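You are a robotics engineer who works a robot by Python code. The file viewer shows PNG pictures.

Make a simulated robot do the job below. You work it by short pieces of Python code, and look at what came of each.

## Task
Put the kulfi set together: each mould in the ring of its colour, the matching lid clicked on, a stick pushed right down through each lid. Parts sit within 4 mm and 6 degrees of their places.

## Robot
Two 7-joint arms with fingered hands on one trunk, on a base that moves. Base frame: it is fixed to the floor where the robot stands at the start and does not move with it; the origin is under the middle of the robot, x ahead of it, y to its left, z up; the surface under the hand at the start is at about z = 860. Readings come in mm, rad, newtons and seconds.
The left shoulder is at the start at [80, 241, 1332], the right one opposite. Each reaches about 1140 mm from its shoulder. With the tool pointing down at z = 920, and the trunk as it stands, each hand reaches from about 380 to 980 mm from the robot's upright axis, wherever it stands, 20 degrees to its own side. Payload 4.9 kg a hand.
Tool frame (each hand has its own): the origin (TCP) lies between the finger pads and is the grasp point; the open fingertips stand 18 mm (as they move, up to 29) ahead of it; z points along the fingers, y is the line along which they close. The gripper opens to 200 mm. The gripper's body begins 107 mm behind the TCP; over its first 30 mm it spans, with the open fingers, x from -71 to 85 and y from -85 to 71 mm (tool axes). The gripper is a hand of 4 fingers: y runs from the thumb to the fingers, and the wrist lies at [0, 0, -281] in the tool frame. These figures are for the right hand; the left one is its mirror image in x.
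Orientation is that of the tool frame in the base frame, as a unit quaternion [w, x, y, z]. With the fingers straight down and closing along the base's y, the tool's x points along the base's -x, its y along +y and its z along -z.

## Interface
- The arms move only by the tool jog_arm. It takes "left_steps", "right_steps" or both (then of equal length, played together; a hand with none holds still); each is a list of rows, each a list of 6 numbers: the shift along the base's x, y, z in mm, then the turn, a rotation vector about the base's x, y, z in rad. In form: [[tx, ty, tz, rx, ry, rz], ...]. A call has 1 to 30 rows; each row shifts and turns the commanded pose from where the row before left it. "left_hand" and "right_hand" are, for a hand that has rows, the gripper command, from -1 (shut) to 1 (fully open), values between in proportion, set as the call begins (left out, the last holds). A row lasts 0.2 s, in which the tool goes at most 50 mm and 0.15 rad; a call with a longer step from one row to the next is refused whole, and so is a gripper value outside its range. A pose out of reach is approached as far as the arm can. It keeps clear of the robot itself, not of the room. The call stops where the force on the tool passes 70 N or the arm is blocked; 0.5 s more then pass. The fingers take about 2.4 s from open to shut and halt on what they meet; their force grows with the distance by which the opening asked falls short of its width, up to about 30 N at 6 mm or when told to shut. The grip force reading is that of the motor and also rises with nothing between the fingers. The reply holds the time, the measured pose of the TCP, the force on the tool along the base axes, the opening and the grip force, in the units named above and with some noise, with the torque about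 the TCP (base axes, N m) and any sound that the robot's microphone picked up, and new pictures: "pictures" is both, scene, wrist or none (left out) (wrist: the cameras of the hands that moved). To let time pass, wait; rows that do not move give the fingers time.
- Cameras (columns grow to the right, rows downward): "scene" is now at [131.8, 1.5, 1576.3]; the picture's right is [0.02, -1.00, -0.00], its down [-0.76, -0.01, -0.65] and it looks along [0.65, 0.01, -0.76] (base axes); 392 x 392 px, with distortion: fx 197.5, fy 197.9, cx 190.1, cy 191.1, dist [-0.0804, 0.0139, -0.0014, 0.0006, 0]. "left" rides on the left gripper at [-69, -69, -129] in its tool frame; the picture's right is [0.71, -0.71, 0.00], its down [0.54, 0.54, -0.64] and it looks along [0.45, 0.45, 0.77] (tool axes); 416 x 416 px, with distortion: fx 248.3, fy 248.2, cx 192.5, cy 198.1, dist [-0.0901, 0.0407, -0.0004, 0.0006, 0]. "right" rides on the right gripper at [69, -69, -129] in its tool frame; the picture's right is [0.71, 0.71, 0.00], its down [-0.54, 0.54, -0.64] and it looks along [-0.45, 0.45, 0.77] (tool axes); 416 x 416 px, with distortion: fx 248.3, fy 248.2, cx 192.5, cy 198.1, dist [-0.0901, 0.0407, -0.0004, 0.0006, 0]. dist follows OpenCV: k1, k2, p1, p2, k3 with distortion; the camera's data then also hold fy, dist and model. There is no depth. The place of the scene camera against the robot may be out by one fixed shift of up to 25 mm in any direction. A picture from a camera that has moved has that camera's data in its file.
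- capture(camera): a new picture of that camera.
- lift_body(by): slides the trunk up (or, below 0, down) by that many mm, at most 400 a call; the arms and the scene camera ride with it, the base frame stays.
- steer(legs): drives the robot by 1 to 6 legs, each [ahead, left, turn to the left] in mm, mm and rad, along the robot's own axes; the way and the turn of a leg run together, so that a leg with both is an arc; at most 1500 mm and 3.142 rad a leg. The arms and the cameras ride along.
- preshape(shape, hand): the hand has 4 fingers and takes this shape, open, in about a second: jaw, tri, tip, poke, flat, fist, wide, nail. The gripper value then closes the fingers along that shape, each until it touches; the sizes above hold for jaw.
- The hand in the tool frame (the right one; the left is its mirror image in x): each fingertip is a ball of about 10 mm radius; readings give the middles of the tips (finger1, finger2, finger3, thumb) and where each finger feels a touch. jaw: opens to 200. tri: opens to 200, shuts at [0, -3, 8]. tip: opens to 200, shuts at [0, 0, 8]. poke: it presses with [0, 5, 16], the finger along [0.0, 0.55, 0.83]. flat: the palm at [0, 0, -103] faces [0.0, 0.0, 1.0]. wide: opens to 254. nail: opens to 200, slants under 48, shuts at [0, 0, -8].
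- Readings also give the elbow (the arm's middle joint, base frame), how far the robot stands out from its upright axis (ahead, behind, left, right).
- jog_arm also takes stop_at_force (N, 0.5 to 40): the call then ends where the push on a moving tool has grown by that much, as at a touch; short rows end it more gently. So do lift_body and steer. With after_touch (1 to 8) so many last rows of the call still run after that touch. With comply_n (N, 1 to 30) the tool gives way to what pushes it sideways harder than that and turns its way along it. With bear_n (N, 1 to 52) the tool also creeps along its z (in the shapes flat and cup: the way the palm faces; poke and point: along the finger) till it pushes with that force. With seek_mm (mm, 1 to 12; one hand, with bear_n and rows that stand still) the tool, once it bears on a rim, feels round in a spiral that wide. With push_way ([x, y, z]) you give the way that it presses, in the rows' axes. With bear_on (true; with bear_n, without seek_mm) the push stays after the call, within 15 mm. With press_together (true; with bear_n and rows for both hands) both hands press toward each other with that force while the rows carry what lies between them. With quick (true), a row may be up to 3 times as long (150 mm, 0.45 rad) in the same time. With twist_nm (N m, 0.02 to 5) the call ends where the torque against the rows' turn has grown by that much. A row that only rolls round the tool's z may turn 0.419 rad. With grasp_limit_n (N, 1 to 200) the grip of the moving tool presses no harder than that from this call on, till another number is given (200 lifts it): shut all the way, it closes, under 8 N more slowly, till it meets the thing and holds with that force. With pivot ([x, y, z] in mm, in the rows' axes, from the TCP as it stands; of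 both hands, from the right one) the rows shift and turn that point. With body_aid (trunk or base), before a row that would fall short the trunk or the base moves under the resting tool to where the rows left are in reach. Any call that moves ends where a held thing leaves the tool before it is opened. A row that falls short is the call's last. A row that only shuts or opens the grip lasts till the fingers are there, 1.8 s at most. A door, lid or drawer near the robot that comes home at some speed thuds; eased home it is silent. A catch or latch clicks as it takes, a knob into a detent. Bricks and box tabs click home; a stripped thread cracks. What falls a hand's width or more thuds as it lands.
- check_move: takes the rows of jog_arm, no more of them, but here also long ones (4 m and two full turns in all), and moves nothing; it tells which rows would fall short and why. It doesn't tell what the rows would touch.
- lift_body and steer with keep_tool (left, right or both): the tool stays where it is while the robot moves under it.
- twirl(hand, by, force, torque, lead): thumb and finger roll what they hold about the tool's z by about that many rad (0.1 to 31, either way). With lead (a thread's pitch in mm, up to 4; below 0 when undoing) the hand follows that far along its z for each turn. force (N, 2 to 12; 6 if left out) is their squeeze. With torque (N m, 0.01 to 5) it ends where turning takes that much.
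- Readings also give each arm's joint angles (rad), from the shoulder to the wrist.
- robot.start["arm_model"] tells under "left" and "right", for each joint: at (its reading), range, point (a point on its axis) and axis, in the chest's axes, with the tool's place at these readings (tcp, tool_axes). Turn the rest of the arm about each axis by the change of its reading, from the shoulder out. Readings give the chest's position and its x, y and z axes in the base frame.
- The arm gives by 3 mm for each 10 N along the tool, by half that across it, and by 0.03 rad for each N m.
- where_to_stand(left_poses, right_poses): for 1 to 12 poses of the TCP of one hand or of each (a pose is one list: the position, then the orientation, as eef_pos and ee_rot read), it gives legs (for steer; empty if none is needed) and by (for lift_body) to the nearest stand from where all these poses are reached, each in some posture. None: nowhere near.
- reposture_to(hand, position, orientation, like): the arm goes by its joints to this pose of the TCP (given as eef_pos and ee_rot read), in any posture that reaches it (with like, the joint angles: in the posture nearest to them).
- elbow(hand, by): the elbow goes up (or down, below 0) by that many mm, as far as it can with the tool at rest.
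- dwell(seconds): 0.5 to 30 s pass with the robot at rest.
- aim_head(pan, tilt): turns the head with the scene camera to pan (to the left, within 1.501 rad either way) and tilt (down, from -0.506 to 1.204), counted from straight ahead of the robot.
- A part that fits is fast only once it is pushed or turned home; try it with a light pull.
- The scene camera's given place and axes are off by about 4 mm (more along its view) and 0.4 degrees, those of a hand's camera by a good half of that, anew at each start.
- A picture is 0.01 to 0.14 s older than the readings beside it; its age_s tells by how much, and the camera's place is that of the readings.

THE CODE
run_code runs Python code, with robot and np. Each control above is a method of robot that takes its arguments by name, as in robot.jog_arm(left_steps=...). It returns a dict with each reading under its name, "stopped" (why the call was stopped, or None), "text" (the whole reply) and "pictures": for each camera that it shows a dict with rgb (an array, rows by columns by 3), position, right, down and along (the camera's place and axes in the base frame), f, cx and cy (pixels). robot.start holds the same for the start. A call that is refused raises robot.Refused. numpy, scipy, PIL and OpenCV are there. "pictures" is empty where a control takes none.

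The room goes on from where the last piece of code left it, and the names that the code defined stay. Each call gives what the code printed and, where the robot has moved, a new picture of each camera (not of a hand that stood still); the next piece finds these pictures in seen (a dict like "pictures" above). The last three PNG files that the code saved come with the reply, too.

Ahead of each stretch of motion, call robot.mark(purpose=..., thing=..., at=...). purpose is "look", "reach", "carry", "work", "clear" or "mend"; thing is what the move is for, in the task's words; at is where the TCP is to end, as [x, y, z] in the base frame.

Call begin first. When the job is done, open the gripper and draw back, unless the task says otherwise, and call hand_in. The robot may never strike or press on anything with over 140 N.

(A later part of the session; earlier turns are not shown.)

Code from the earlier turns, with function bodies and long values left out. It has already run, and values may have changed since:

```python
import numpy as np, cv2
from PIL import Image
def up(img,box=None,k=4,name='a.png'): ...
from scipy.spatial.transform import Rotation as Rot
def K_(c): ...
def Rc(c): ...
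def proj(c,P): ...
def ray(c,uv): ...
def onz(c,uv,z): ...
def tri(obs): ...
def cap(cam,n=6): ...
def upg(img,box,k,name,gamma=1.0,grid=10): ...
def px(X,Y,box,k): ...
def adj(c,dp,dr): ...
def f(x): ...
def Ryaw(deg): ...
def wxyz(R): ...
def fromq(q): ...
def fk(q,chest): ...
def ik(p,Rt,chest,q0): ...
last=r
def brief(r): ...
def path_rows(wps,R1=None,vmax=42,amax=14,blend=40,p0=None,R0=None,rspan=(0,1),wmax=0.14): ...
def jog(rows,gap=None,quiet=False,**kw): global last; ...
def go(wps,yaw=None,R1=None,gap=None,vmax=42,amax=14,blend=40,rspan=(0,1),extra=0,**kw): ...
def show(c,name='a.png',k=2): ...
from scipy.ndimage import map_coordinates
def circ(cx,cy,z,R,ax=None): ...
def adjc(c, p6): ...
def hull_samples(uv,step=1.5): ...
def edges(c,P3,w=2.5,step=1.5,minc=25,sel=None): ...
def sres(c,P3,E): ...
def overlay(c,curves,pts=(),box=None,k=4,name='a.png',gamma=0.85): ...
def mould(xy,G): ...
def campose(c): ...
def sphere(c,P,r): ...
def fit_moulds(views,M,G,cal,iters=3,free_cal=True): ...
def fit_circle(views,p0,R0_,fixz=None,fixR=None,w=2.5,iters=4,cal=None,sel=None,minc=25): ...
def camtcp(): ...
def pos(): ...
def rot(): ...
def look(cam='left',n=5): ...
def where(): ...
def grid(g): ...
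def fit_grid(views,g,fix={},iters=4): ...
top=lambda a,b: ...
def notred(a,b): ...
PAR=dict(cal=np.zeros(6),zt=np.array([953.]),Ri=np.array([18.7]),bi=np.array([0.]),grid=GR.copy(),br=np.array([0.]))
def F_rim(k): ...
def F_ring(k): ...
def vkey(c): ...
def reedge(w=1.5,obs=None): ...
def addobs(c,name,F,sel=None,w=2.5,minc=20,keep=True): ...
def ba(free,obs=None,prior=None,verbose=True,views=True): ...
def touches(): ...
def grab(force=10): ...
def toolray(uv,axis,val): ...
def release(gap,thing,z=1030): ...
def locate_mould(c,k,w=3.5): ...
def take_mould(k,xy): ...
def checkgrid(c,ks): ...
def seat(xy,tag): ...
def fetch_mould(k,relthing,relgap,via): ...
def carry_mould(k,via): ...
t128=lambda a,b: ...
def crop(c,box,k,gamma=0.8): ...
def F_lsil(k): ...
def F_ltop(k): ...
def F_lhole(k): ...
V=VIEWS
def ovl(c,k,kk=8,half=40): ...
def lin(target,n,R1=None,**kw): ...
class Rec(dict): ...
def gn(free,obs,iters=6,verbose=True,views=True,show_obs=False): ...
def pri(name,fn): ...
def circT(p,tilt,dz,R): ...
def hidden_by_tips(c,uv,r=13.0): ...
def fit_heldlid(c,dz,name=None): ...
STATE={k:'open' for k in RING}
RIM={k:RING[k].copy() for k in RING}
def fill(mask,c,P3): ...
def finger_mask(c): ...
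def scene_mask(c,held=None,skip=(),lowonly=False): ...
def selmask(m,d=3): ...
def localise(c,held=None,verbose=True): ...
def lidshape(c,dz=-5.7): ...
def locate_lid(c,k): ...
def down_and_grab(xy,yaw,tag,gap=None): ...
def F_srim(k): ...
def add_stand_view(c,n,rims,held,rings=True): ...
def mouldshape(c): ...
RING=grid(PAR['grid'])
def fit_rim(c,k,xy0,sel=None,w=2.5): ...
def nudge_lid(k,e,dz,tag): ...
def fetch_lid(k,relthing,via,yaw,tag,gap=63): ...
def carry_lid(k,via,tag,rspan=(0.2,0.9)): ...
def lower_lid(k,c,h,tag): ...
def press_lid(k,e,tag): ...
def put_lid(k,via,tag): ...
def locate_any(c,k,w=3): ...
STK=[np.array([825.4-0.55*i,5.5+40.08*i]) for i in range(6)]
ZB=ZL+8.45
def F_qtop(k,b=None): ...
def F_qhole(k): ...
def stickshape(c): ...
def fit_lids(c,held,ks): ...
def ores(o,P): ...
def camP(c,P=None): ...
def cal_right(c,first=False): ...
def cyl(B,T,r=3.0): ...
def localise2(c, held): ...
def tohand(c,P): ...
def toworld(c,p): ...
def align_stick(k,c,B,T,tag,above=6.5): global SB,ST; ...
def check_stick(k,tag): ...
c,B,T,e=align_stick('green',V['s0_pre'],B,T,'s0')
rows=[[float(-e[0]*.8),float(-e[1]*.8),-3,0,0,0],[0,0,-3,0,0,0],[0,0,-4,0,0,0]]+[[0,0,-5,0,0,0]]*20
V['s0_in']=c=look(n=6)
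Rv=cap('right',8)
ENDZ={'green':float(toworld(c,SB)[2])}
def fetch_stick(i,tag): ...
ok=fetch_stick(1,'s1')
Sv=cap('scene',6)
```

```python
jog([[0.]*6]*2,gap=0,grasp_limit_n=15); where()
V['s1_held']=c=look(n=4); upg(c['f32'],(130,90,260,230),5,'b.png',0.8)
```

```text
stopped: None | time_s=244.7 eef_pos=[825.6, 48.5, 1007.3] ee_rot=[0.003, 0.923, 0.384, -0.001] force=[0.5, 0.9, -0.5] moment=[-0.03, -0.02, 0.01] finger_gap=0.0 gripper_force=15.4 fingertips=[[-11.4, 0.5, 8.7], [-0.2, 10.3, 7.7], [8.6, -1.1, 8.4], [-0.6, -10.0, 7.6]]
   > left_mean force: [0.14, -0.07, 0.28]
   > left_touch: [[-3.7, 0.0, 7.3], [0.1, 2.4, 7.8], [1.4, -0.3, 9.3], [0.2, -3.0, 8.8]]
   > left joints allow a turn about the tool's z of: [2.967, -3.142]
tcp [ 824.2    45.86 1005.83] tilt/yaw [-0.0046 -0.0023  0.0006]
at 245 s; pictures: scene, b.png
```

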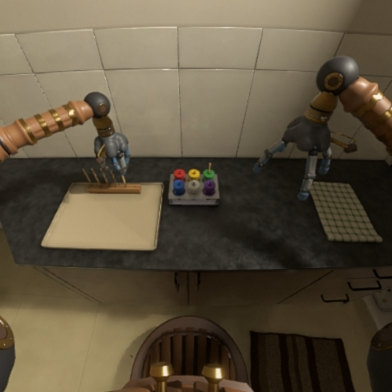

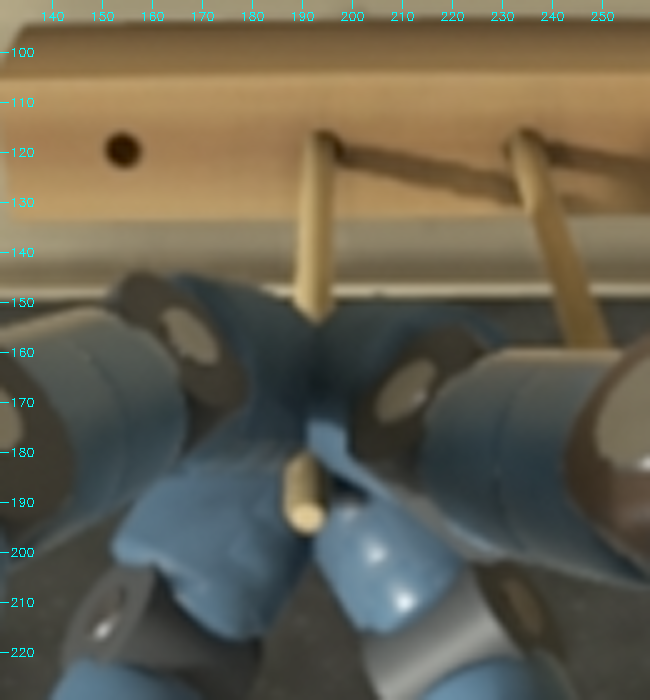

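```python
def carry_stick(k,tag):
    global TOPREL
    t=RIM[k]; p=pos(); TOPREL=1013.6-p[2]
    robot.mark(purpose='carry',thing='stick',at=[float(t[0]),float(t[1]),1009.])
    go([[p[0],p[1],1150],[t[0],t[1],1152],[t[0],t[1],1128]],yaw=-135,blend=45,vmax=42,amax=10); where()
    V[tag+'_pre']=c=look(n=10); return c
def samp(img,q): return np.stack([map_coordinates(img[...,k],[q[:,1],q[:,0]],order=1,mode='nearest') for k in range(3)],1)
def fit_stick(c,Rv=None):
    cc=camP(c); img=c['f32']
    T=c['tcp']+[0,0,TOPREL]
    # top: brightest small disc
    best=None
    for du in np.arange(-6,6.1,.25):
        for dv in np.arange(-6,6.1,.25):
            u0=proj(cc,T)[0]+[du,dv]; a=np.linspace(0,2*np.pi,12,endpoint=False)
            pi_=samp(img,np.r_[u0+np.c_[2.4*np.cos(a),1.9*np.sin(a)],[u0]]); a2=np.linspace(0,np.pi,9)
            po=samp(img,u0+np.c_[5.2*np.cos(a2),4.3*np.sin(a2)])
            wv=np.array([1.,0.3,-0.8]); s=(pi_@wv).mean()-(po@wv).mean()
            if best is None or s>best[0]: best=(s,u0)
    T=onz(cc,best[1],T[2])[0]; zb=T[2]-149.9
    def score(B,cap_):
        p,n=hull_samples(proj(cc,cyl(B,T)),0.7); m=(n[:,1]<-0.5) if cap_ else ((abs(n[:,0])>0.9)&(p[:,1]<146))
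        return np.linalg.norm(samp(img,p[m]-1.1*n[m])-samp(img,p[m]+1.1*n[m]),axis=1).mean()
    ys=np.arange(-9,9.01,.25); B=np.r_[T[:2],zb]
    B[1]+=ys[np.argmax([score(B+[0,y,0],False) for y in ys])]
    def capscore(B):
        # wood colour inside the end, something else beyond it
        u=proj(cc,B)[0]; ref=samp(img,np.array([u+[0,9],u+[0,12]])).mean(0)
        p,n=hull_samples(proj(cc,cyl(B,T)),0.5); m=n[:,1]<-0.75
        ch=lambda x:x/ (x.sum(-1,keepdims=True)+1e-6)
        di=np.linalg.norm(ch(samp(img,p[m]-1.3*n[m]))-ch(ref),axis=1).mean(); do=np.linalg.norm(ch(samp(img,p[m]+1.3*n[m]))-ch(ref),axis=1).mean()
        return do-di
    xs=np.arange(-7,7.01,.25); sc=[capscore(B+[x,0,0]) for x in xs]; B[0]+=xs[np.argmax(sc)]
    y2=np.arange(-1,1.01,.1); B[1]+=y2[np.argmax([score(B+[0,y,0],False) for y in y2])]
    print('end rel',(B-c['tcp']).round(1),'top rel',(T-c['tcp']).round(1),'end - hole n/a')
    return B,T
def side_check(Rv,B,T):
    # sideways offset of the stick in the right camera, in mm along x
    cc=camP(Rv); img=Rv['f32']; out=[]
    for f in (0.04,0.1,0.2,0.3):
        P=B+(T-B)*f; u=proj(cc,P)[0]
        if u[1]>291: continue
        ds=np.arange(-5,5.01,.25); pr=samp(img,u+np.c_[ds,0*ds]).sum(1); pr=pr-np.interp(ds,[-5,5],[pr[0],pr[-1]]); w=np.clip(pr-0.4*pr.max(),0,None)
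        out.append(round(float((w*ds).sum()/(w.sum()+1e-9)/(proj(cc,P+[1,0,0])[0][0]-u[0])),1))
    print('right camera says x is off by',out)
def measure_stick(k,c):
    lo=localise(c,stickshape(c)); qo=fit_lids(c,stickshape(c),[j for j in RING if STATE[j]=='lid'])
    B,T=fit_stick(c); print('end - hole',(B[:2]-RIM[k]).round(1))
    Rv=cap('right',8); ro=cal_right(Rv); side_check(Rv,B,T)
    i1=overlay(camP(c),[F_qtop(k)(PAR)[0],F_qhole(k)(PAR)[0],cyl(B,T)],[],box=(165,75,225,205),k=7,name='b.png',gamma=.7)
    u=int(proj(camP(Rv),B)[0][0])
    i2=overlay(camP(Rv),[F_qhole(k)(PAR)[0],cyl(B,T)],[],box=(u-35,175,u+35,305),k=7,name='b.png',gamma=.7)
    Image.fromarray(np.hstack([i1,i2])).save('b.png')
    return B,T
c=carry_stick('yellow','s1'); B,T=measure_stick('yellow',c)
```

```text
stopped: None | time_s=248.7 eef_pos=[859.3, -266.0, 1128.9] ee_rot=[-0.001, 0.924, 0.384, -0.001] force=[0.4, 0.6, 0.2] moment=[0.03, 0.03, 0.0] finger_gap=0.0 gripper_force=15.2 fingertips=[[-10.1, 0.2, 7.2], [-0.2, 10.3, 7.7], [8.6, -1.1, 8.4], [0.1, -9.2, 7.4]]
   > left_touch: [[-3.7, -0.1, 8.4], [-0.1, 2.9, 8.3], [1.6, 0.0, 7.6], [0.5, -4.2, 8.0]]
   > left joints allow a turn about the tool's z of: [3.142, -2.793]
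tcp [ 860.12 -268.96 1130.24] tilt/yaw [0.0019 0.0037 0.001 ]
localised [ 859.69 -268.55 1130.2 ] shift [-0.43  0.41 -0.04] [('red', 45, 0.07), ('yellow', 39, 0.06), ('green', 46, 0.06), ('blue', 41, 0.07), ('purple', 50, 0.11)]
lids {'red': [858.7, -202.5], 'yellow': [858.6, -268.5], 'blue': [791.4, -203.8], 'white': [791.8, -268.8], 'purple': [794.1, -335.7]}
end rel [  -2.    -0.  -142.1] top rel [ 0.2 -1.3  7.8] end - hole n/a
end - hole [-1.  -0.1]
calR [-1.7191 -0.8189 -6.5248 -0.0018 -0.0038  0.0049] [0.09] [('green', 16, 0.11), ('yellow', 19, 0.06), ('red', 11, 0.11), ('purple', 19, 0.41), ('Rgreen', 10, 0.18), ('Rpurple', 28, 0.17)]
right camera says x is off by [1.8, 1.3, 1.0, 0.7]
at 249 s; pictures: scene, left, b.png
```

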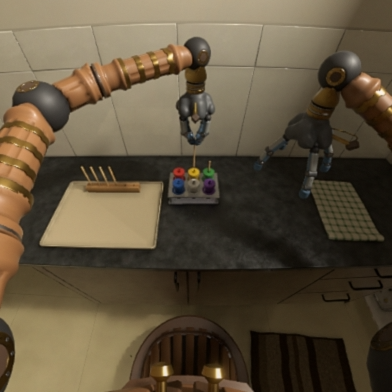

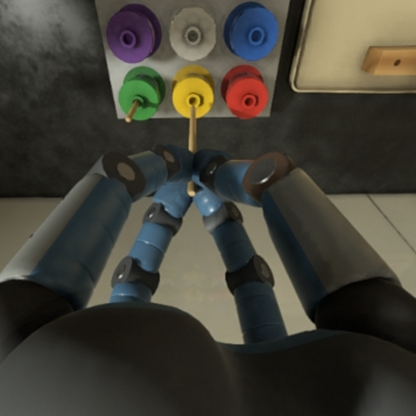

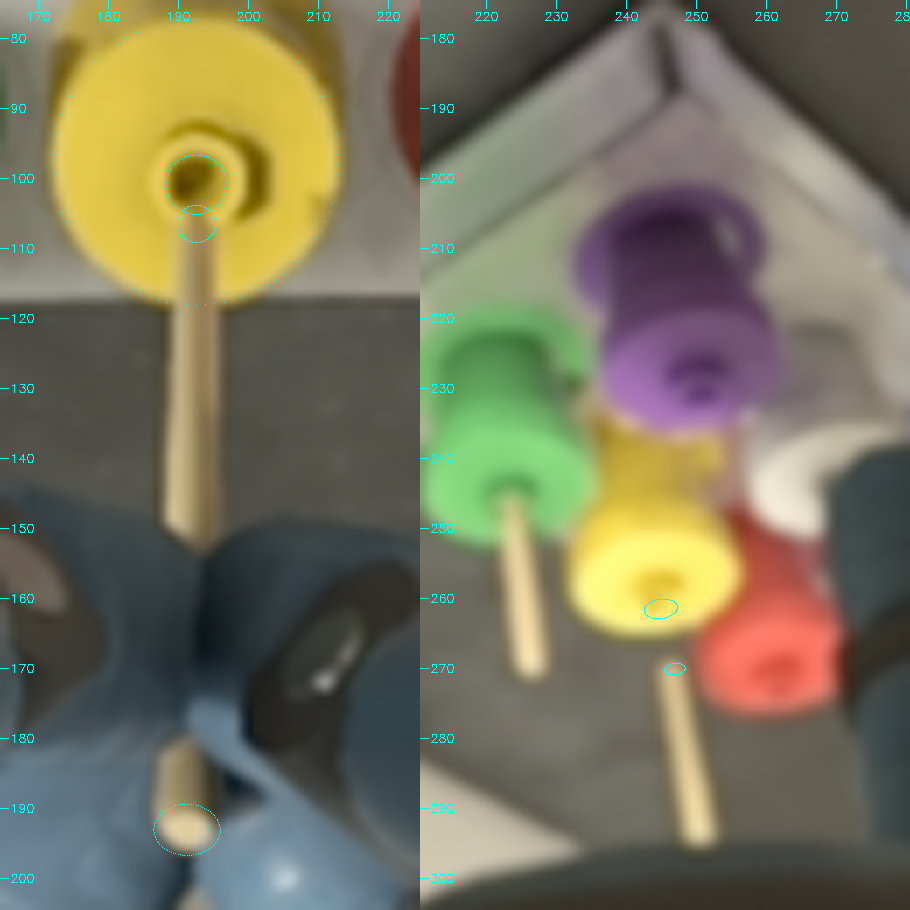

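```python
def push_stick(k,e,tag):
    robot.mark(purpose='work',thing='stick',at=[float(RIM[k][0]),float(RIM[k][1]),1008.5])
    p=pos(); L=p[2]-1003
    rows=[[float(-e[0]*.9),float(-e[1]*.9),-3,0,0,0],[0,0,-3,0,0,0],[0,0,-4,0,0,0]]+[[0,0,float(-(L-10)/21),0,0,0]]*21
    r=jog(rows,stop_at_force=7); where()
    V[tag+'_in']=c=look(n=6); B=toworld(c,SB); print('end',B.round(1))
    overlay(camP(c),[circ(*toworld(c,ST),3)],[],box=(130,90,260,230),k=5,name='c.png',gamma=.7)
    if B[2]<868.5: STATE[k]='stick'; ENDZ[k]=float(B[2]); return True
    return False
B=B+[1.0,0,0]
c,B,T,e=align_stick('yellow',V['s1_pre'],B,T,'s1')
if np.linalg.norm(e)<2.2: print(push_stick('yellow',e,'s1'))
```

```text
move [ -1.18   1.25 -15.32] [-0.0083 -0.0083  0.    ]
tcp [ 857.51 -266.65 1113.49] tilt/yaw [-0.0076 -0.0039  0.0022]
localised [ 857.42 -266.47 1113.98] shift [-0.09  0.18  0.49] [('Rred', 49, 0.09), ('Ryellow', 45, 0.1), ('Rgreen', 43, 0.11), ('Rblue', 44, 0.06), ('Rpurple', 53, 0.07), ('red', 79, 0.15), ('yellow', 75, 0.19), ('green', 75, 0.17), ('blue', 103, 0.14), ('white', 110, 0.25), ('purple', 88, 0.17)]
end error [-0.94  0.81] top error [-1.09  0.83] end above boss 5.6
stopped: stopped in row 24 (left hand): the force on the tool changed by as much as was asked; the commanded pose now lies on the row's line, as far along as the tool got | time_s=255.5 eef_pos=[858.4, -265.9, 1010.0] ee_rot=[0.003, 0.923, 0.384, 0.0] force=[0.3, -0.3, 1.3] moment=[0.02, 0.01, -0.02] finger_gap=0.8 gripper_force=14.7 fingertips=[[-10.1, 0.2, 7.2], [-0.2, 10.3, 7.7], [8.5, -1.5, 8.9], [0.0, -8.7, 7.8]]
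   > left_touch: [[-2.6, 0.0, 7.5], [-0.2, 3.0, 8.3], [2.0, -0.5, 8.3], [0.0, -2.1, 7.8]]
   > left joints allow a turn about the tool's z of: [3.142, -2.793]
   > stopped in row 24 (left hand): the force on the tool changed by as much as was asked; the commanded pose now lies on the row's line, as far along as the tool got
tcp [ 859.07 -268.92 1008.84] tilt/yaw [-0.0095 -0.0044  0.0009]
end [ 859.4 -270.7  866.7]
True
at 255 s; pictures: scene, left, a.png, c.png
```

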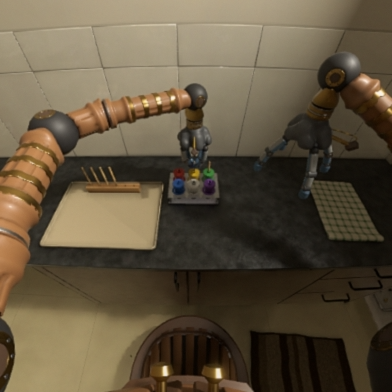

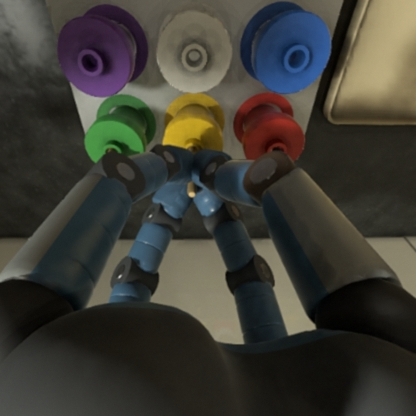

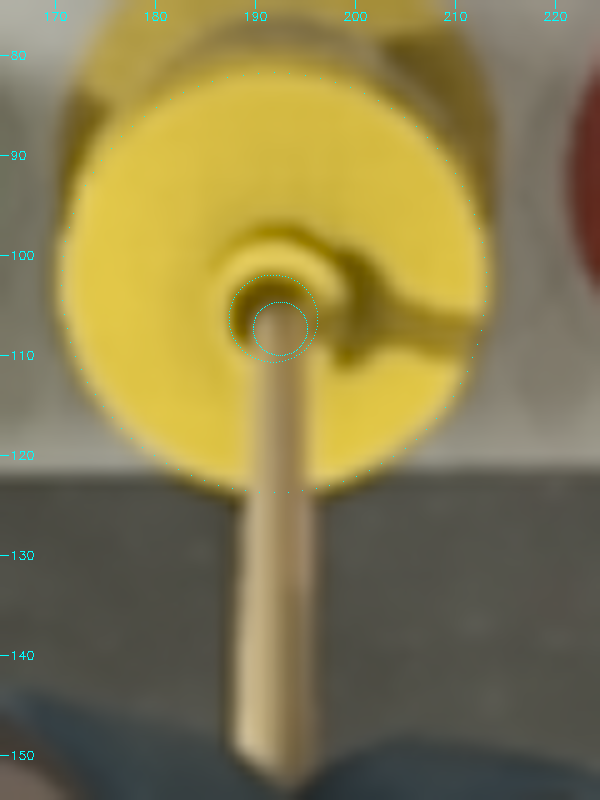

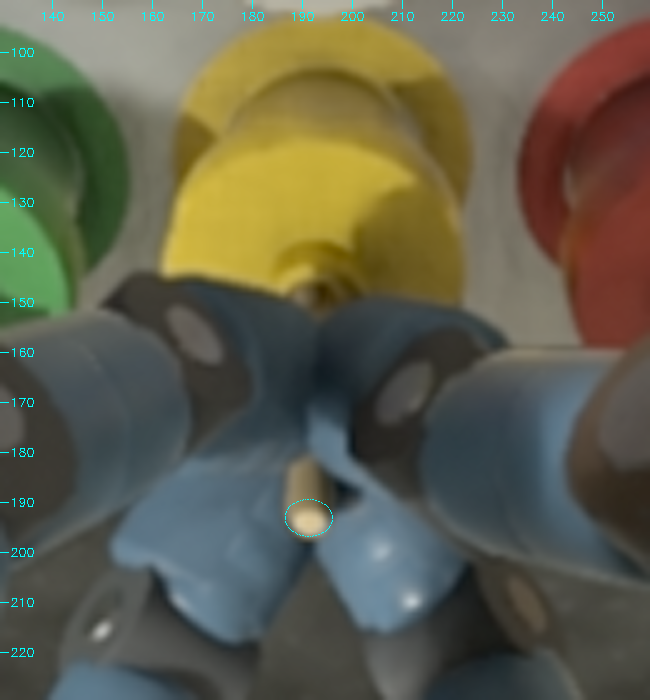

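```python
def fetch_stick(i,tag):
    p=pos(); robot.mark(purpose='clear',thing='stick',at=[float(p[0]),float(p[1]),1060.])
    jog([[0.]*6],gap=38,quiet=True); print('open',last['left_finger_gap'],last['stopped'])
    t=STK[i]; robot.mark(purpose='reach',thing='stick',at=[float(t[0]),float(t[1]),1006.])
    go([[p[0],p[1],1085],[*t,1085],[*t,1006]],yaw=-135,blend=32,vmax=42,amax=10,rspan=(0.12,0.7),quiet=True); where()
    V[tag+'_dn']=c=look(n=4)
    overlay(camP(c),[cyl(np.r_[t,900.5],np.r_[t,1013.5])],[],box=(110,80,280,230),k=3,name='a.png',gamma=.8)
    e=pos()[:2]-t; print('offset',e.round(2))
    if last['stopped'] or np.linalg.norm(e)>3.5: return False
    jog([[float(-e[0]*.8),float(-e[1]*.8),0,0,0,0]]+[[0.]*6]*5,gap=0,grasp_limit_n=15); where()
    V[tag+'_held']=c=look(n=4); upg(c['f32'],(130,90,260,230),4,'c.png',0.8)
    return touches()>=3 and last['left_finger_gap']<6
if fetch_stick(2,'s2'):
    c=carry_stick('red','s2'); B,T=measure_stick('red',c)
```

```text
open 38.6 None
tcp [ 823.83   85.55 1005.88] tilt/yaw [-0.001  -0.0049  0.0018]
offset [-0.47 -0.11]
stopped: None | time_s=263.4 eef_pos=[823.7, 87.9, 1004.2] ee_rot=[0.002, 0.924, 0.383, 0.002] force=[0.4, 0.4, 0.6] moment=[0.01, 0.02, -0.01] finger_gap=0.8 gripper_force=15.3 fingertips=[[-9.0, -0.1, 7.9], [0.4, 9.6, 8.7], [10.7, -0.8, 7.6], [-0.4, -10.4, 8.4]]
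   > left_mean force: [0.03, -0.1, 0.24]
   > left_touch: [[-1.5, 0.2, 7.4], [0.1, 2.8, 7.3], [2.6, 0.4, 8.2], [0.7, -3.5, 8.2]]
   > left joints allow a turn about the tool's z of: [2.793, -3.142]
tcp [ 824.02   85.52 1005.37] tilt/yaw [-0.0012 -0.0048  0.0018]
stopped: None | time_s=267.5 eef_pos=[859.4, -200.8, 1128.1] ee_rot=[0.003, 0.925, 0.381, -0.001] force=[0.9, -0.1, -0.7] moment=[0.03, -0.02, 0.03] finger_gap=0.7 gripper_force=15.0 fingertips=[[-9.0, -0.1, 7.9], [0.4, 9.6, 8.7], [10.7, -0.8, 7.6], [-0.4, -10.4, 8.4]]
   > left_touch: [[-2.0, -0.1, 7.9], [0.0, 2.8, 8.2], [3.6, 0.7, 8.3], [-0.1, -3.0, 8.2]]
   > left joints allow a turn about the tool's z of: [3.142, -2.793]
tcp [ 860.05 -202.82 1126.35] tilt/yaw [-0.0066 -0.0035 -0.0068]
localised [ 858.98 -202.55 1127.26] shift [-1.07  0.27  0.91] [('red', 41, 0.11), ('yellow', 44, 0.08), ('green', 34, 0.12), ('blue', 6, 0.18), ('purple', 39, 0.09)]
lids {'red': [858.6, -202.4], 'blue': [791.4, -203.6], 'white': [791.8, -268.5], 'purple': [794.1, -335.3]}
end rel [  -0.1    0.2 -141.7] top rel [ 1.6 -0.3  8.2] end - hole n/a
end - hole [0.3 0. ]
calR [-2.2156 -0.5674 -6.9137 -0.0019 -0.0032  0.0021] [0.14] [('green', 16, 0.07), ('yellow', 13, 0.1), ('red', 11, 0.1), ('purple', 19, 0.44), ('Rgreen', 11, 0.29), ('Rpurple', 28, 0.2)]
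right camera says x is off by [0.2, 0.3]
at 268 s; pictures: scene, left, a.png, c.png, b.png
```

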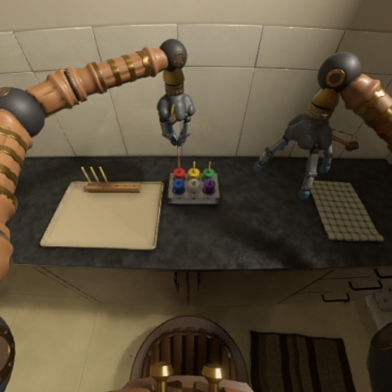

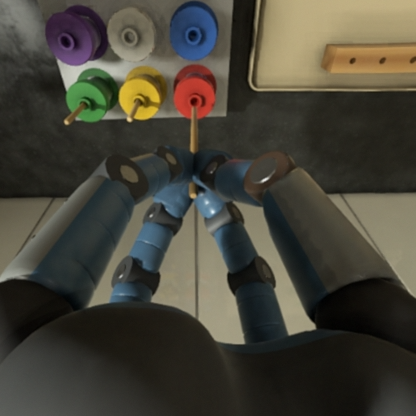

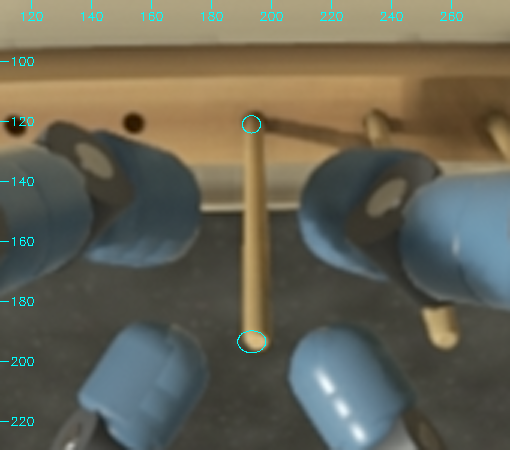

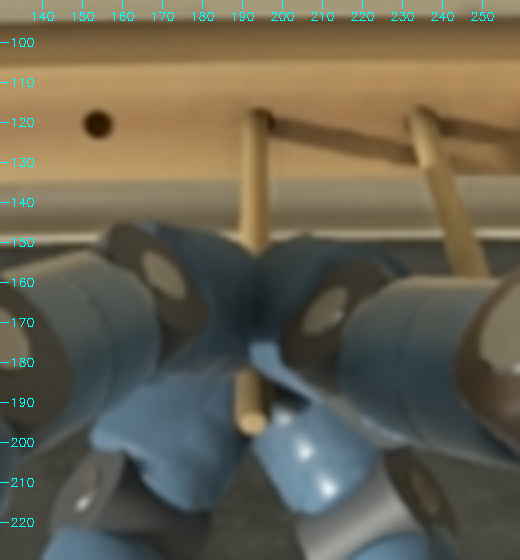

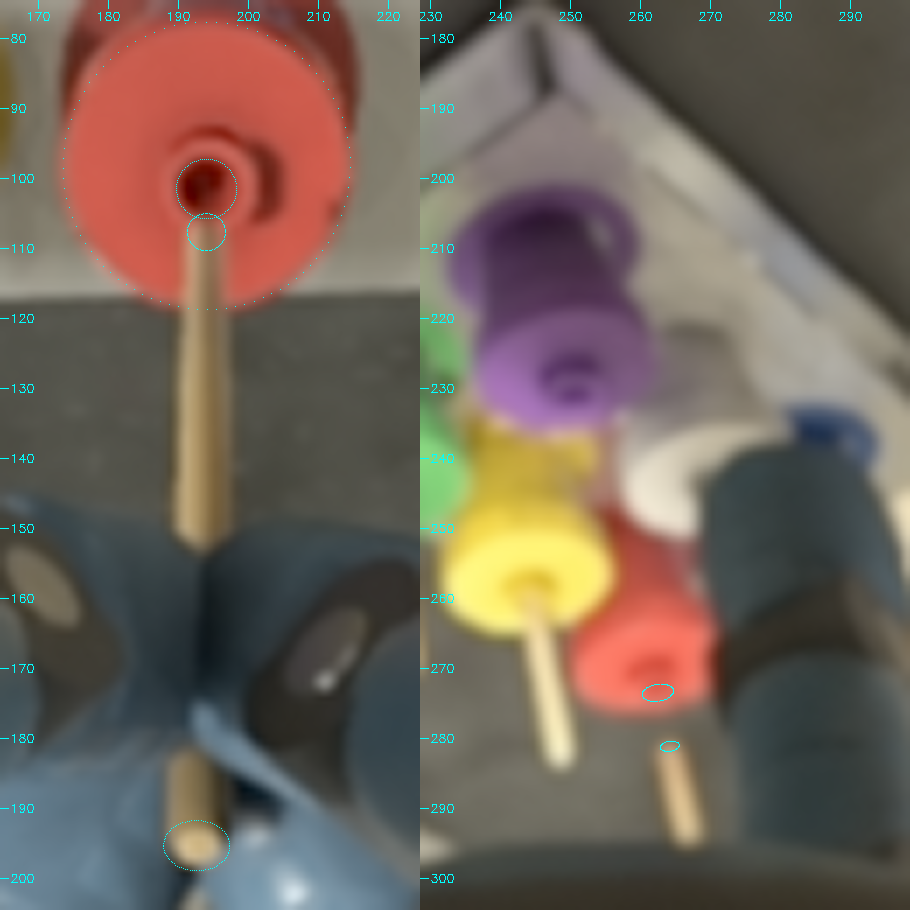

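```python
B=B+[0.2,0,0]
c,B,T,e=align_stick('red',V['s2_pre'],B,T,'s2')
if np.linalg.norm(e)<2.4: print(push_stick('red',e*0.75,'s2'))
```

```text
move [ -1.94   0.45 -12.84] [-0.0033 -0.0103  0.    ]
tcp [ 856.97 -202.18 1114.68] tilt/yaw [-0.0034 -0.0099 -0.0086]
localised [ 856.52 -201.28 1115.42] shift [-0.45  0.9   0.74] [('Rred', 44, 0.12), ('Ryellow', 47, 0.08), ('Rgreen', 40, 0.08), ('Rblue', 17, 0.14), ('Rpurple', 44, 0.09), ('red', 70, 0.2), ('yellow', 78, 0.1), ('green', 69, 0.21), ('blue', 105, 0.15), ('white', 87, 0.47), ('purple', 97, 0.36)]
end error [-0.73  1.89] top error [-0.51  0.77] end above boss 7.5
stopped: stopped in row 24 (left hand): the force on the tool changed by as much as was asked; the commanded pose now lies on the row's line, as far along as the tool got | time_s=274.4 eef_pos=[857.9, -202.9, 1008.8] ee_rot=[0.003, 0.925, 0.379, 0.003] force=[1.0, 0.2, 1.7] moment=[0.02, 0.0, -0.01] finger_gap=1.6 gripper_force=14.9 fingertips=[[-9.0, -0.1, 7.9], [0.4, 9.6, 8.7], [10.7, -0.8, 7.6], [-0.2, -9.6, 7.4]]
   > left_touch: [[-1.5, -0.1, 7.8], [-0.2, 2.9, 8.8], [3.1, 0.0, 8.1], [0.3, -3.3, 7.4]]
   > left joints allow a turn about the tool's z of: [3.142, -2.793]
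   > stopped in row 24 (left hand): the force on the tool changed by as much as was asked; the commanded pose now lies on the row's line, as far along as the tool got
tcp [ 857.72 -204.75 1007.74] tilt/yaw [-0.0033 -0.0095 -0.0063]
end [ 859.1 -204.1  866.1]
True
at 274 s; pictures: scene, left, a.png, c.png
```

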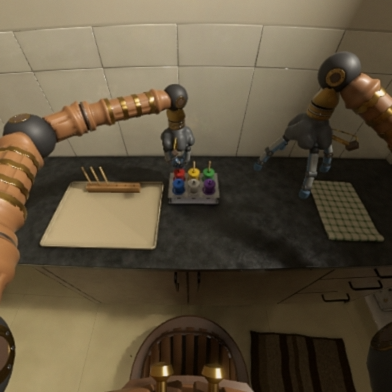

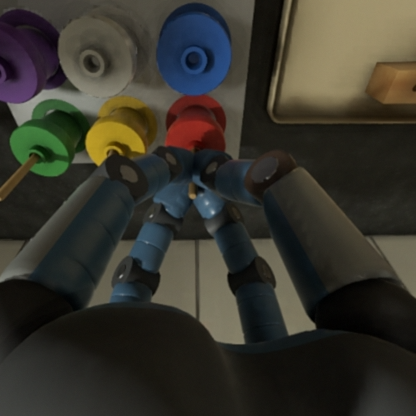

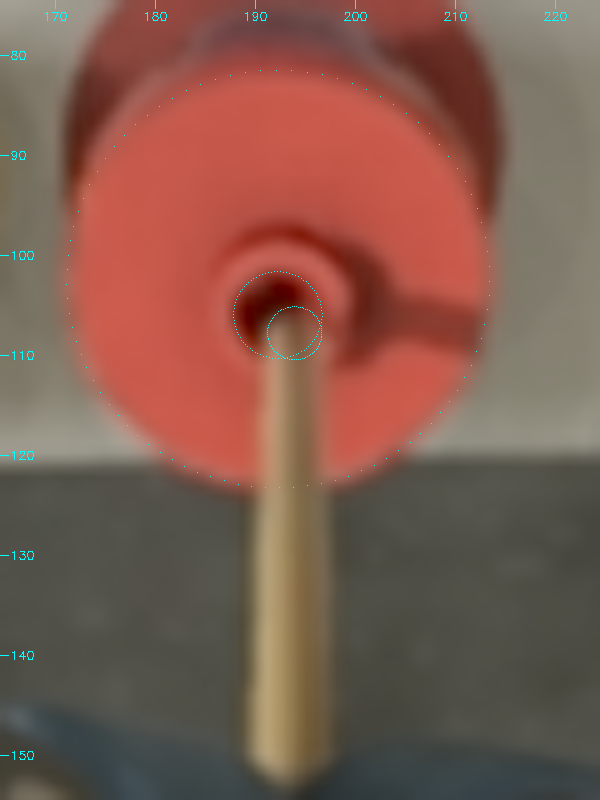

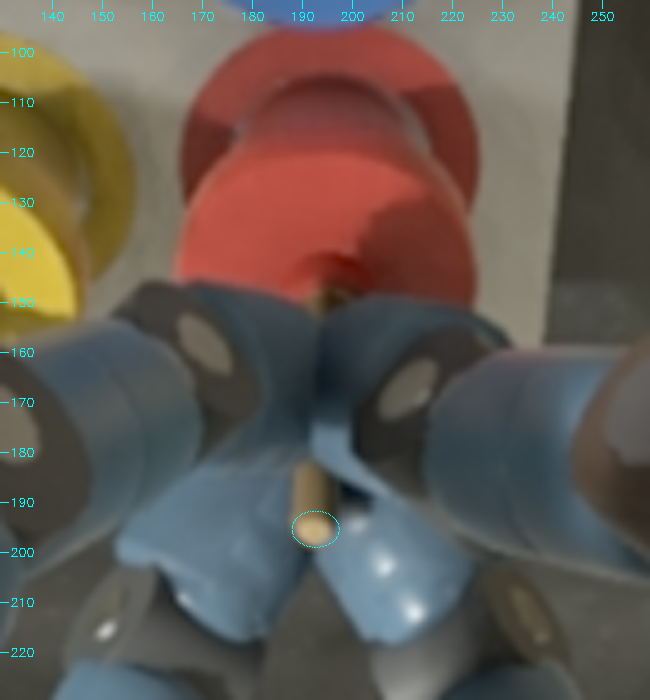

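```python
for i in (3,4,5): STK[i]=STK[i]+[0,0.4]
if fetch_stick(3,'s3'):
    c=carry_stick('purple','s3'); B,T=measure_stick('purple',c)
```

```text
open 36.6 None
tcp [ 824.21  126.44 1006.69] tilt/yaw [-0.0054 -0.0039  0.0003]
offset [0.46 0.3 ]
stopped: None | time_s=282.5 eef_pos=[823.6, 129.1, 1007.1] ee_rot=[0.004, 0.923, 0.384, 0.001] force=[-0.1, -0.5, 1.1] moment=[0.03, -0.01, 0.01] finger_gap=0.9 gripper_force=15.4 fingertips=[[-9.8, -1.5, 7.7], [0.6, 9.0, 8.1], [10.5, 0.4, 8.0], [0.3, -10.2, 8.6]]
   > left_mean force: [0.1, 0.21, 0.07]
   > left_touch: [[-1.8, -0.9, 8.3], [-0.4, 2.1, 7.9], [2.4, 0.5, 8.6], [-0.3, -4.5, 8.4]]
   > left joints allow a turn about the tool's z of: [2.793, -3.142]
tcp [ 823.81  126.03 1006.79] tilt/yaw [-0.0057 -0.0039  0.0006]
stopped: None | time_s=287.3 eef_pos=[792.7, -332.7, 1130.5] ee_rot=[-0.003, 0.923, 0.384, 0.0] force=[0.0, 0.8, -0.8] moment=[0.01, 0.01, -0.01] finger_gap=1.9 gripper_force=15.0 fingertips=[[-9.8, -1.5, 7.7], [0.6, 9.0, 8.1], [10.5, 0.4, 8.0], [0.1, -9.8, 6.8]]
   > left_touch: [[-3.4, -1.6, 7.8], [0.1, 2.7, 7.4], [3.0, -0.1, 8.5], [0.5, -3.6, 8.3]]
   > left joints allow a turn about the tool's z of: [3.316, -2.618]
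tcp [ 794.17 -333.37 1128.45] tilt/yaw [0.0044 0.0026 0.0017]
localised [ 793.52 -333.89 1128.82] shift [-0.65 -0.52  0.37] [('red', 22, 0.1), ('yellow', 21, 0.08), ('green', 20, 0.08), ('blue', 35, 0.09), ('purple', 42, 0.1)]
lids {'blue': [791.3, -203.5], 'white': [791.7, -268.5], 'purple': [794.1, -335.4]}
end rel [  -1.1    3.2 -143.1] top rel [ 1.6 -0.2  6.8] end - hole n/a
end - hole [-1.7  4.8]
calR [-1.9169 -1.5287 -7.3876 -0.0031 -0.0036  0.0052] [0.14] [('green', 16, 0.09), ('yellow', 12, 0.09), ('red', 5, 0.23), ('purple', 18, 0.57), ('Rgreen', 12, 0.27), ('Rpurple', 28, 0.18)]
right camera says x is off by [-10.4, -0.0, 9.1, -2.9]
at 287 s; pictures: scene, left, a.png, c.png, b.png
```

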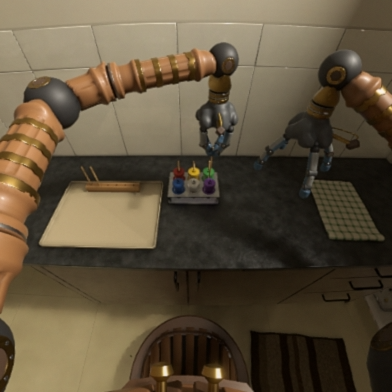

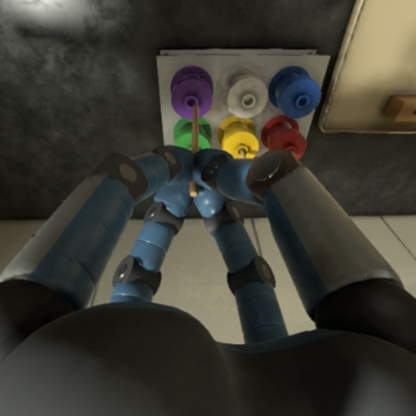

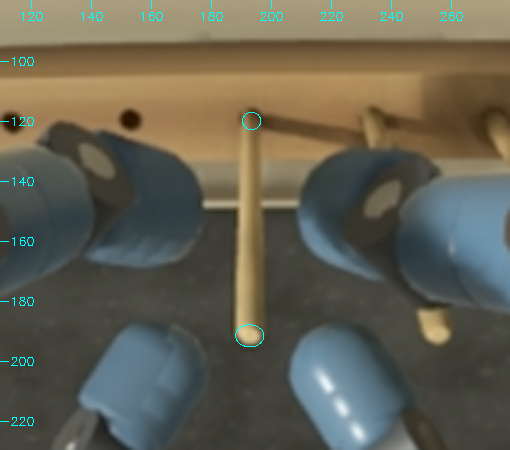

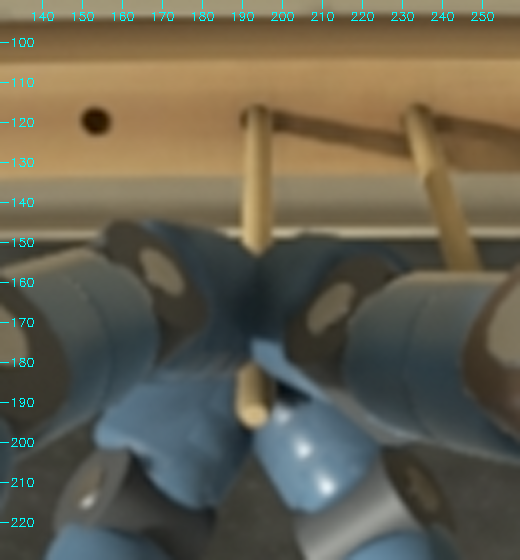

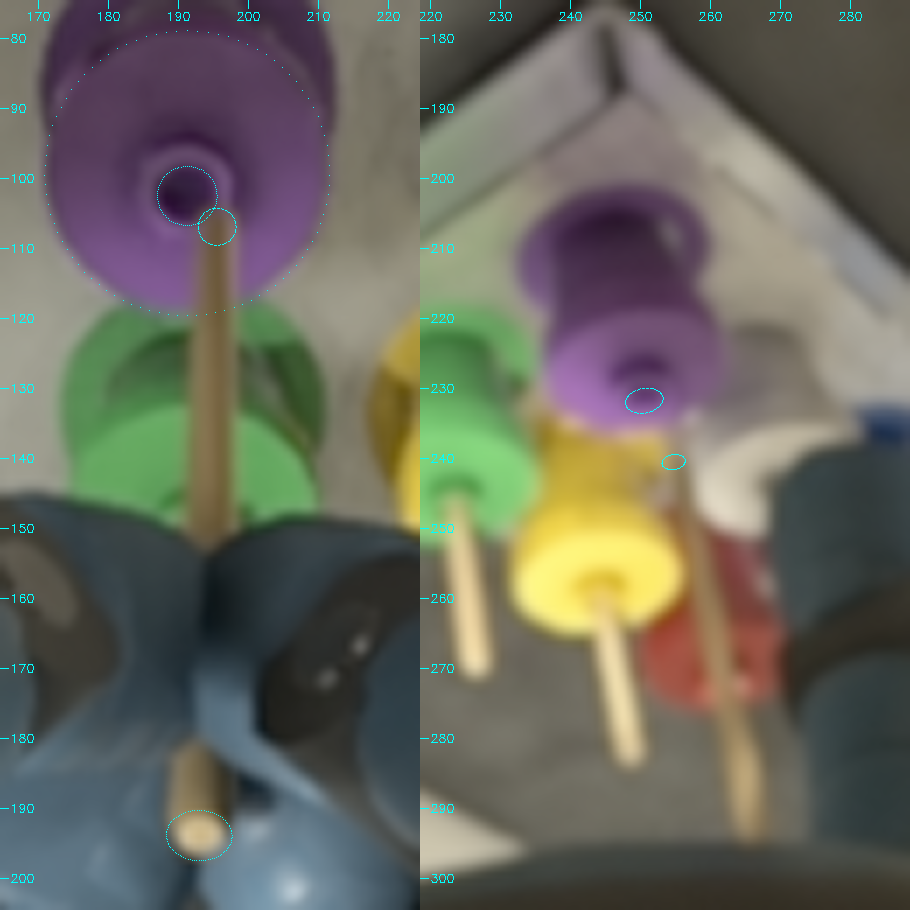

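```python
c,B,T,e=align_stick('purple',V['s3_pre'],B,T,'s3')
if np.linalg.norm(e)<2.4: print(push_stick('purple',e*0.75,'s3'))
```

```text
move [ -0.93  -1.55 -12.95] [-0.0223 -0.0183  0.    ]
tcp [ 793.1  -336.53 1115.37] tilt/yaw [-0.0178 -0.0117  0.0045]
localised [ 792.85 -335.9  1115.73] shift [-0.26  0.63  0.36] [('Rred', 20, 0.06), ('Ryellow', 17, 0.11), ('Rgreen', 18, 0.13), ('Rblue', 38, 0.12), ('Rpurple', 46, 0.08), ('red', 8, 0.65), ('green', 7, 0.17), ('blue', 80, 0.24), ('white', 89, 0.16), ('purple', 64, 0.25)]
end error [-0.21  0.3 ] top error [ 0.28 -0.49] end above boss 6.4
stopped: stopped in row 24 (left hand): the force on the tool changed by as much as was asked; the commanded pose now lies on the row's line, as far along as the tool got | time_s=293.9 eef_pos=[791.9, -335.7, 1009.4] ee_rot=[0.01, 0.923, 0.385, 0.002] force=[0.0, -0.1, 2.2] moment=[-0.01, -0.02, 0.01] finger_gap=1.8 gripper_force=14.9 fingertips=[[-8.5, -1.7, 8.6], [0.6, 9.0, 8.1], [10.5, -1.1, 7.8], [0.1, -9.8, 6.8]]
   > left_touch: [[-3.1, -0.9, 7.6], [-0.3, 1.5, 7.5], [3.0, -1.0, 8.4], [0.1, -3.9, 7.4]]
   > left joints allow a turn about the tool's z of: [3.491, -2.443]
   > stopped in row 24 (left hand): the force on the tool changed by as much as was asked; the commanded pose now lies on the row's line, as far along as the tool got
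tcp [ 792.41 -336.01 1009.81] tilt/yaw [-0.0146 -0.0141  0.0037]
end [ 793.9 -335.3  866.7]
True
at 294 s; pictures: scene, left, a.png, c.png
```

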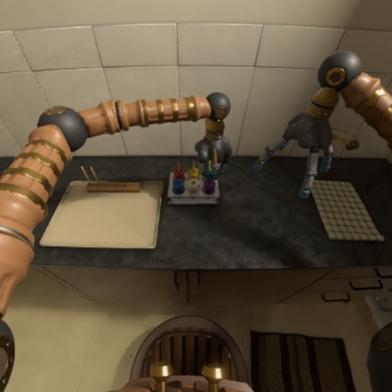

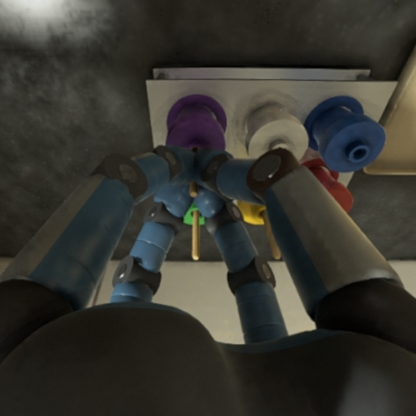

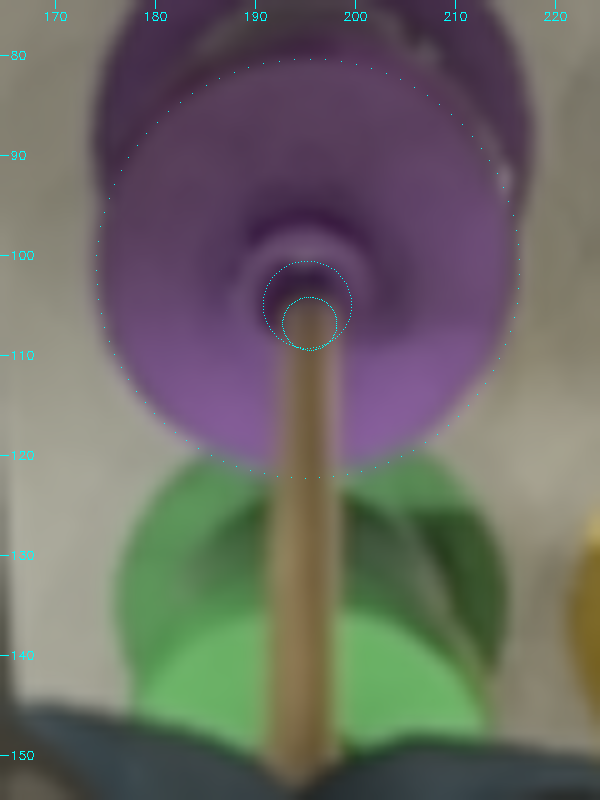

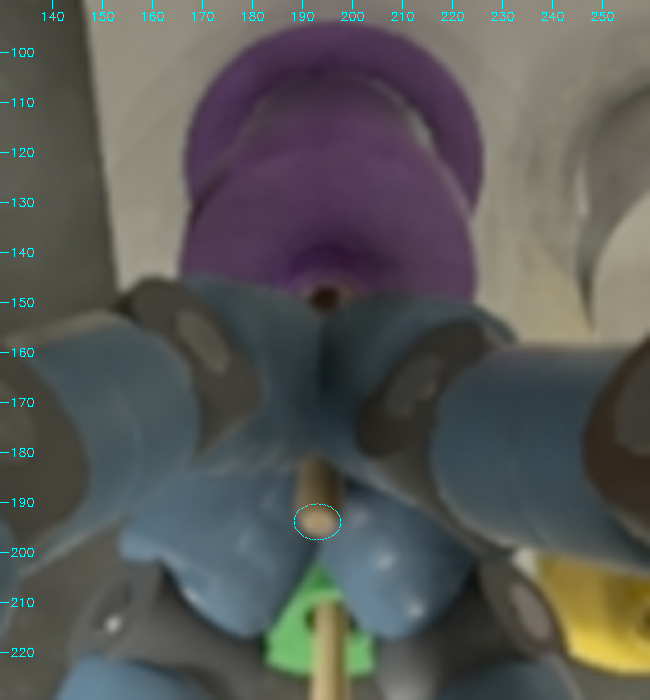

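```python
for i in (4,5): STK[i]=STK[i]+[0,-0.3]
if fetch_stick(4,'s4'):
    c=carry_stick('white','s4'); B,T=measure_stick('white',c)
```

```text
open 37.1 None
tcp [ 822.38  165.3  1006.7 ] tilt/yaw [-0.0009 -0.0061  0.0012]
offset [-0.82 -0.62]
stopped: None | time_s=302.7 eef_pos=[823.3, 168.4, 1006.9] ee_rot=[0.001, 0.923, 0.384, 0.001] force=[0.3, -0.2, 0.4] moment=[-0.01, 0.0, 0.03] finger_gap=0.0 gripper_force=15.8 fingertips=[[-9.4, -0.4, 9.7], [0.0, 9.7, 8.5], [10.1, -0.3, 8.7], [0.8, -8.5, 8.4]]
   > left_mean force: [0.1, 0.1, 0.12]
   > left_touch: [[-3.2, -0.1, 8.6], [-0.2, 2.6, 7.8], [3.0, -1.1, 9.1], [0.2, -2.8, 8.3]]
   > left joints allow a turn about the tool's z of: [2.618, -3.316]
tcp [ 824.85  165.88 1006.69] tilt/yaw [-0.0024 -0.005   0.0018]
stopped: None | time_s=307.4 eef_pos=[790.9, -265.6, 1129.1] ee_rot=[0.002, 0.924, 0.383, -0.001] force=[1.4, 0.2, -0.8] moment=[-0.04, 0.0, -0.02] finger_gap=0.0 gripper_force=14.9 fingertips=[[-9.4, -0.4, 9.7], [0.0, 9.7, 8.5], [8.8, -0.7, 9.4], [0.2, -10.0, 7.9]]
   > left_touch: [[-3.0, 0.2, 8.7], [-0.1, 2.8, 7.9], [2.8, -0.7, 8.6], [-0.3, -3.7, 8.0]]
   > left joints allow a turn about the tool's z of: [3.316, -2.618]
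tcp [ 792.09 -268.16 1128.07] tilt/yaw [-0.0016 -0.0007  0.0024]
localised [ 791.5  -267.89 1128.39] shift [-0.6   0.27  0.32] [('red', 23, 0.08), ('yellow', 23, 0.11), ('green', 13, 0.09), ('blue', 43, 0.07), ('purple', 47, 0.09)]
lids {'blue': [791.2, -203.8], 'white': [791.7, -268.7]}
end rel [   1.6    0.2 -143. ] top rel [ 1.6 -0.8  6.9] end - hole n/a
end - hole [1.4 1. ]
calR [-2.6133 -1.4071 -6.9087 -0.0036 -0.0028  0.0014] [0.18] [('green', 16, 0.07), ('yellow', 11, 0.1), ('red', 7, 0.07), ('purple', 11, 0.56), ('Rgreen', 12, 0.24), ('Rpurple', 28, 0.16)]
right camera says x is off by [-0.0, -0.0, -0.0, 6.2]
at 307 s; pictures: scene, left, a.png, c.png, b.png
```

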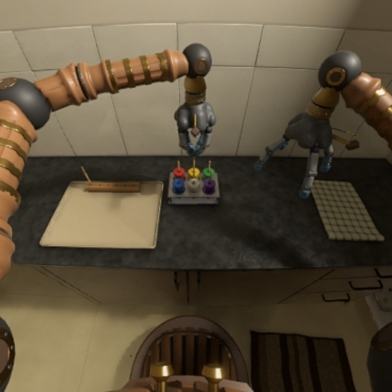

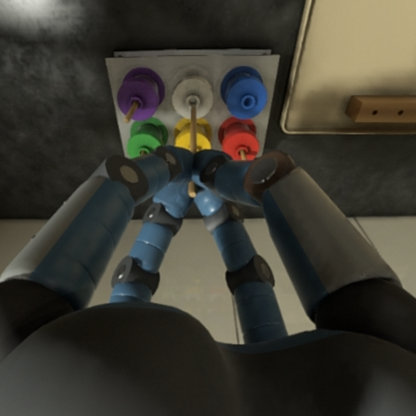

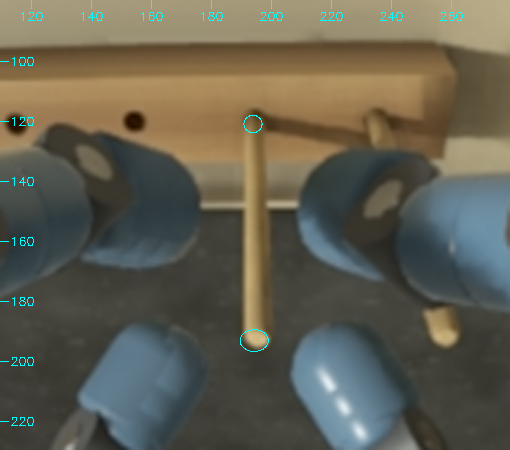

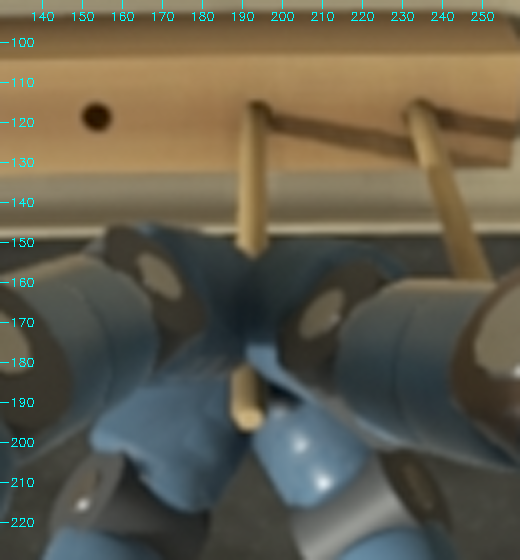

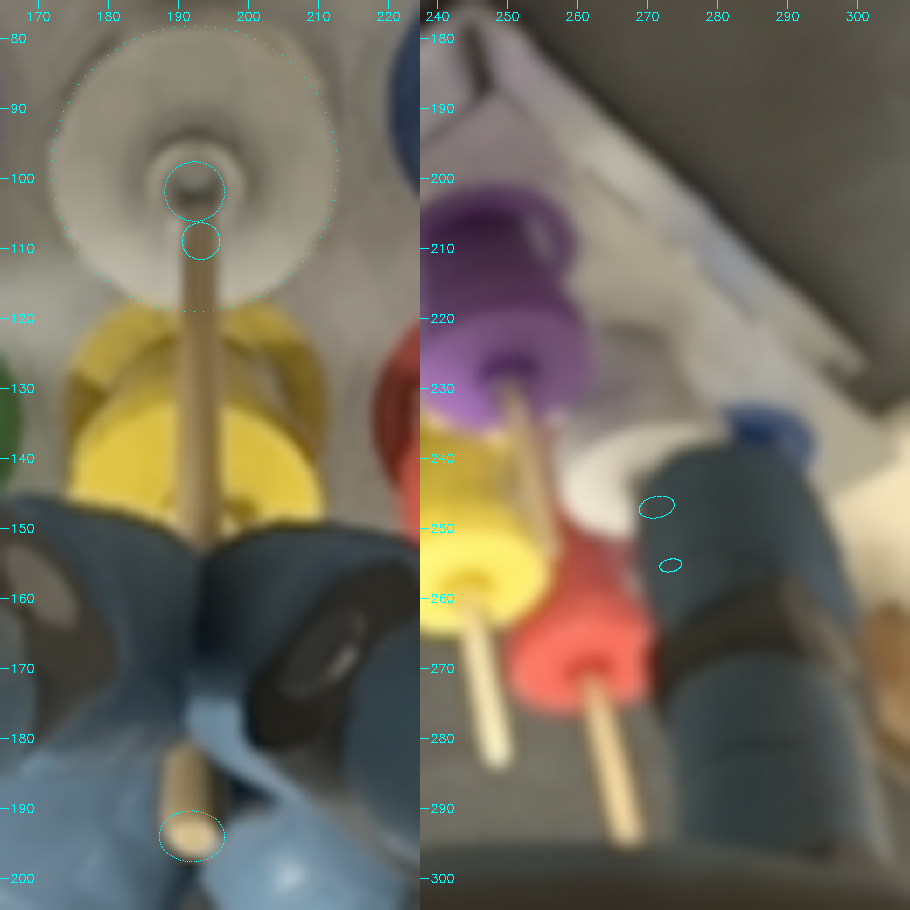

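```python
def endprofile(c,u):
    vs=np.arange(100,113,1.0); pr=np.mean([samp(c['f32'],np.c_[np.full(len(vs),u+d),vs]) for d in(-.7,0,.7)],0)
    return [(int(v),int(p.sum()/3),round(float((p[0]-p[2])/p.sum()),3)) for v,p in zip(vs,pr)]
print(endprofile(V['s4_pre'],193.1))
print('purple, for comparison (fit put the end at 104.2)',endprofile(V['s3_pre'],195.4))
upg(V['s4_pre']['f32'],(178,88,208,120),22,'a.png',0.8,grid=5)
```

```text
[(100, 79, 0.06), (101, 67, 0.061), (102, 45, 0.084), (103, 39, 0.115), (104, 53, 0.119), (105, 64, 0.131), (106, 64, 0.156), (107, 62, 0.177), (108, 62, 0.187), (109, 61, 0.199), (110, 61, 0.209), (111, 61, 0.218), (112, 62, 0.22)]
purple, for comparison (fit put the end at 104.2) [(100, 59, -0.058), (101, 55, -0.066), (102, 53, -0.061), (103, 52, -0.032), (104, 54, 0.03), (105, 56, 0.104), (106, 55, 0.164), (107, 55, 0.195), (108, 56, 0.207), (109, 56, 0.213), (110, 57, 0.221), (111, 57, 0.226), (112, 58, 0.231)]
at 307 s; pictures: a.png
```

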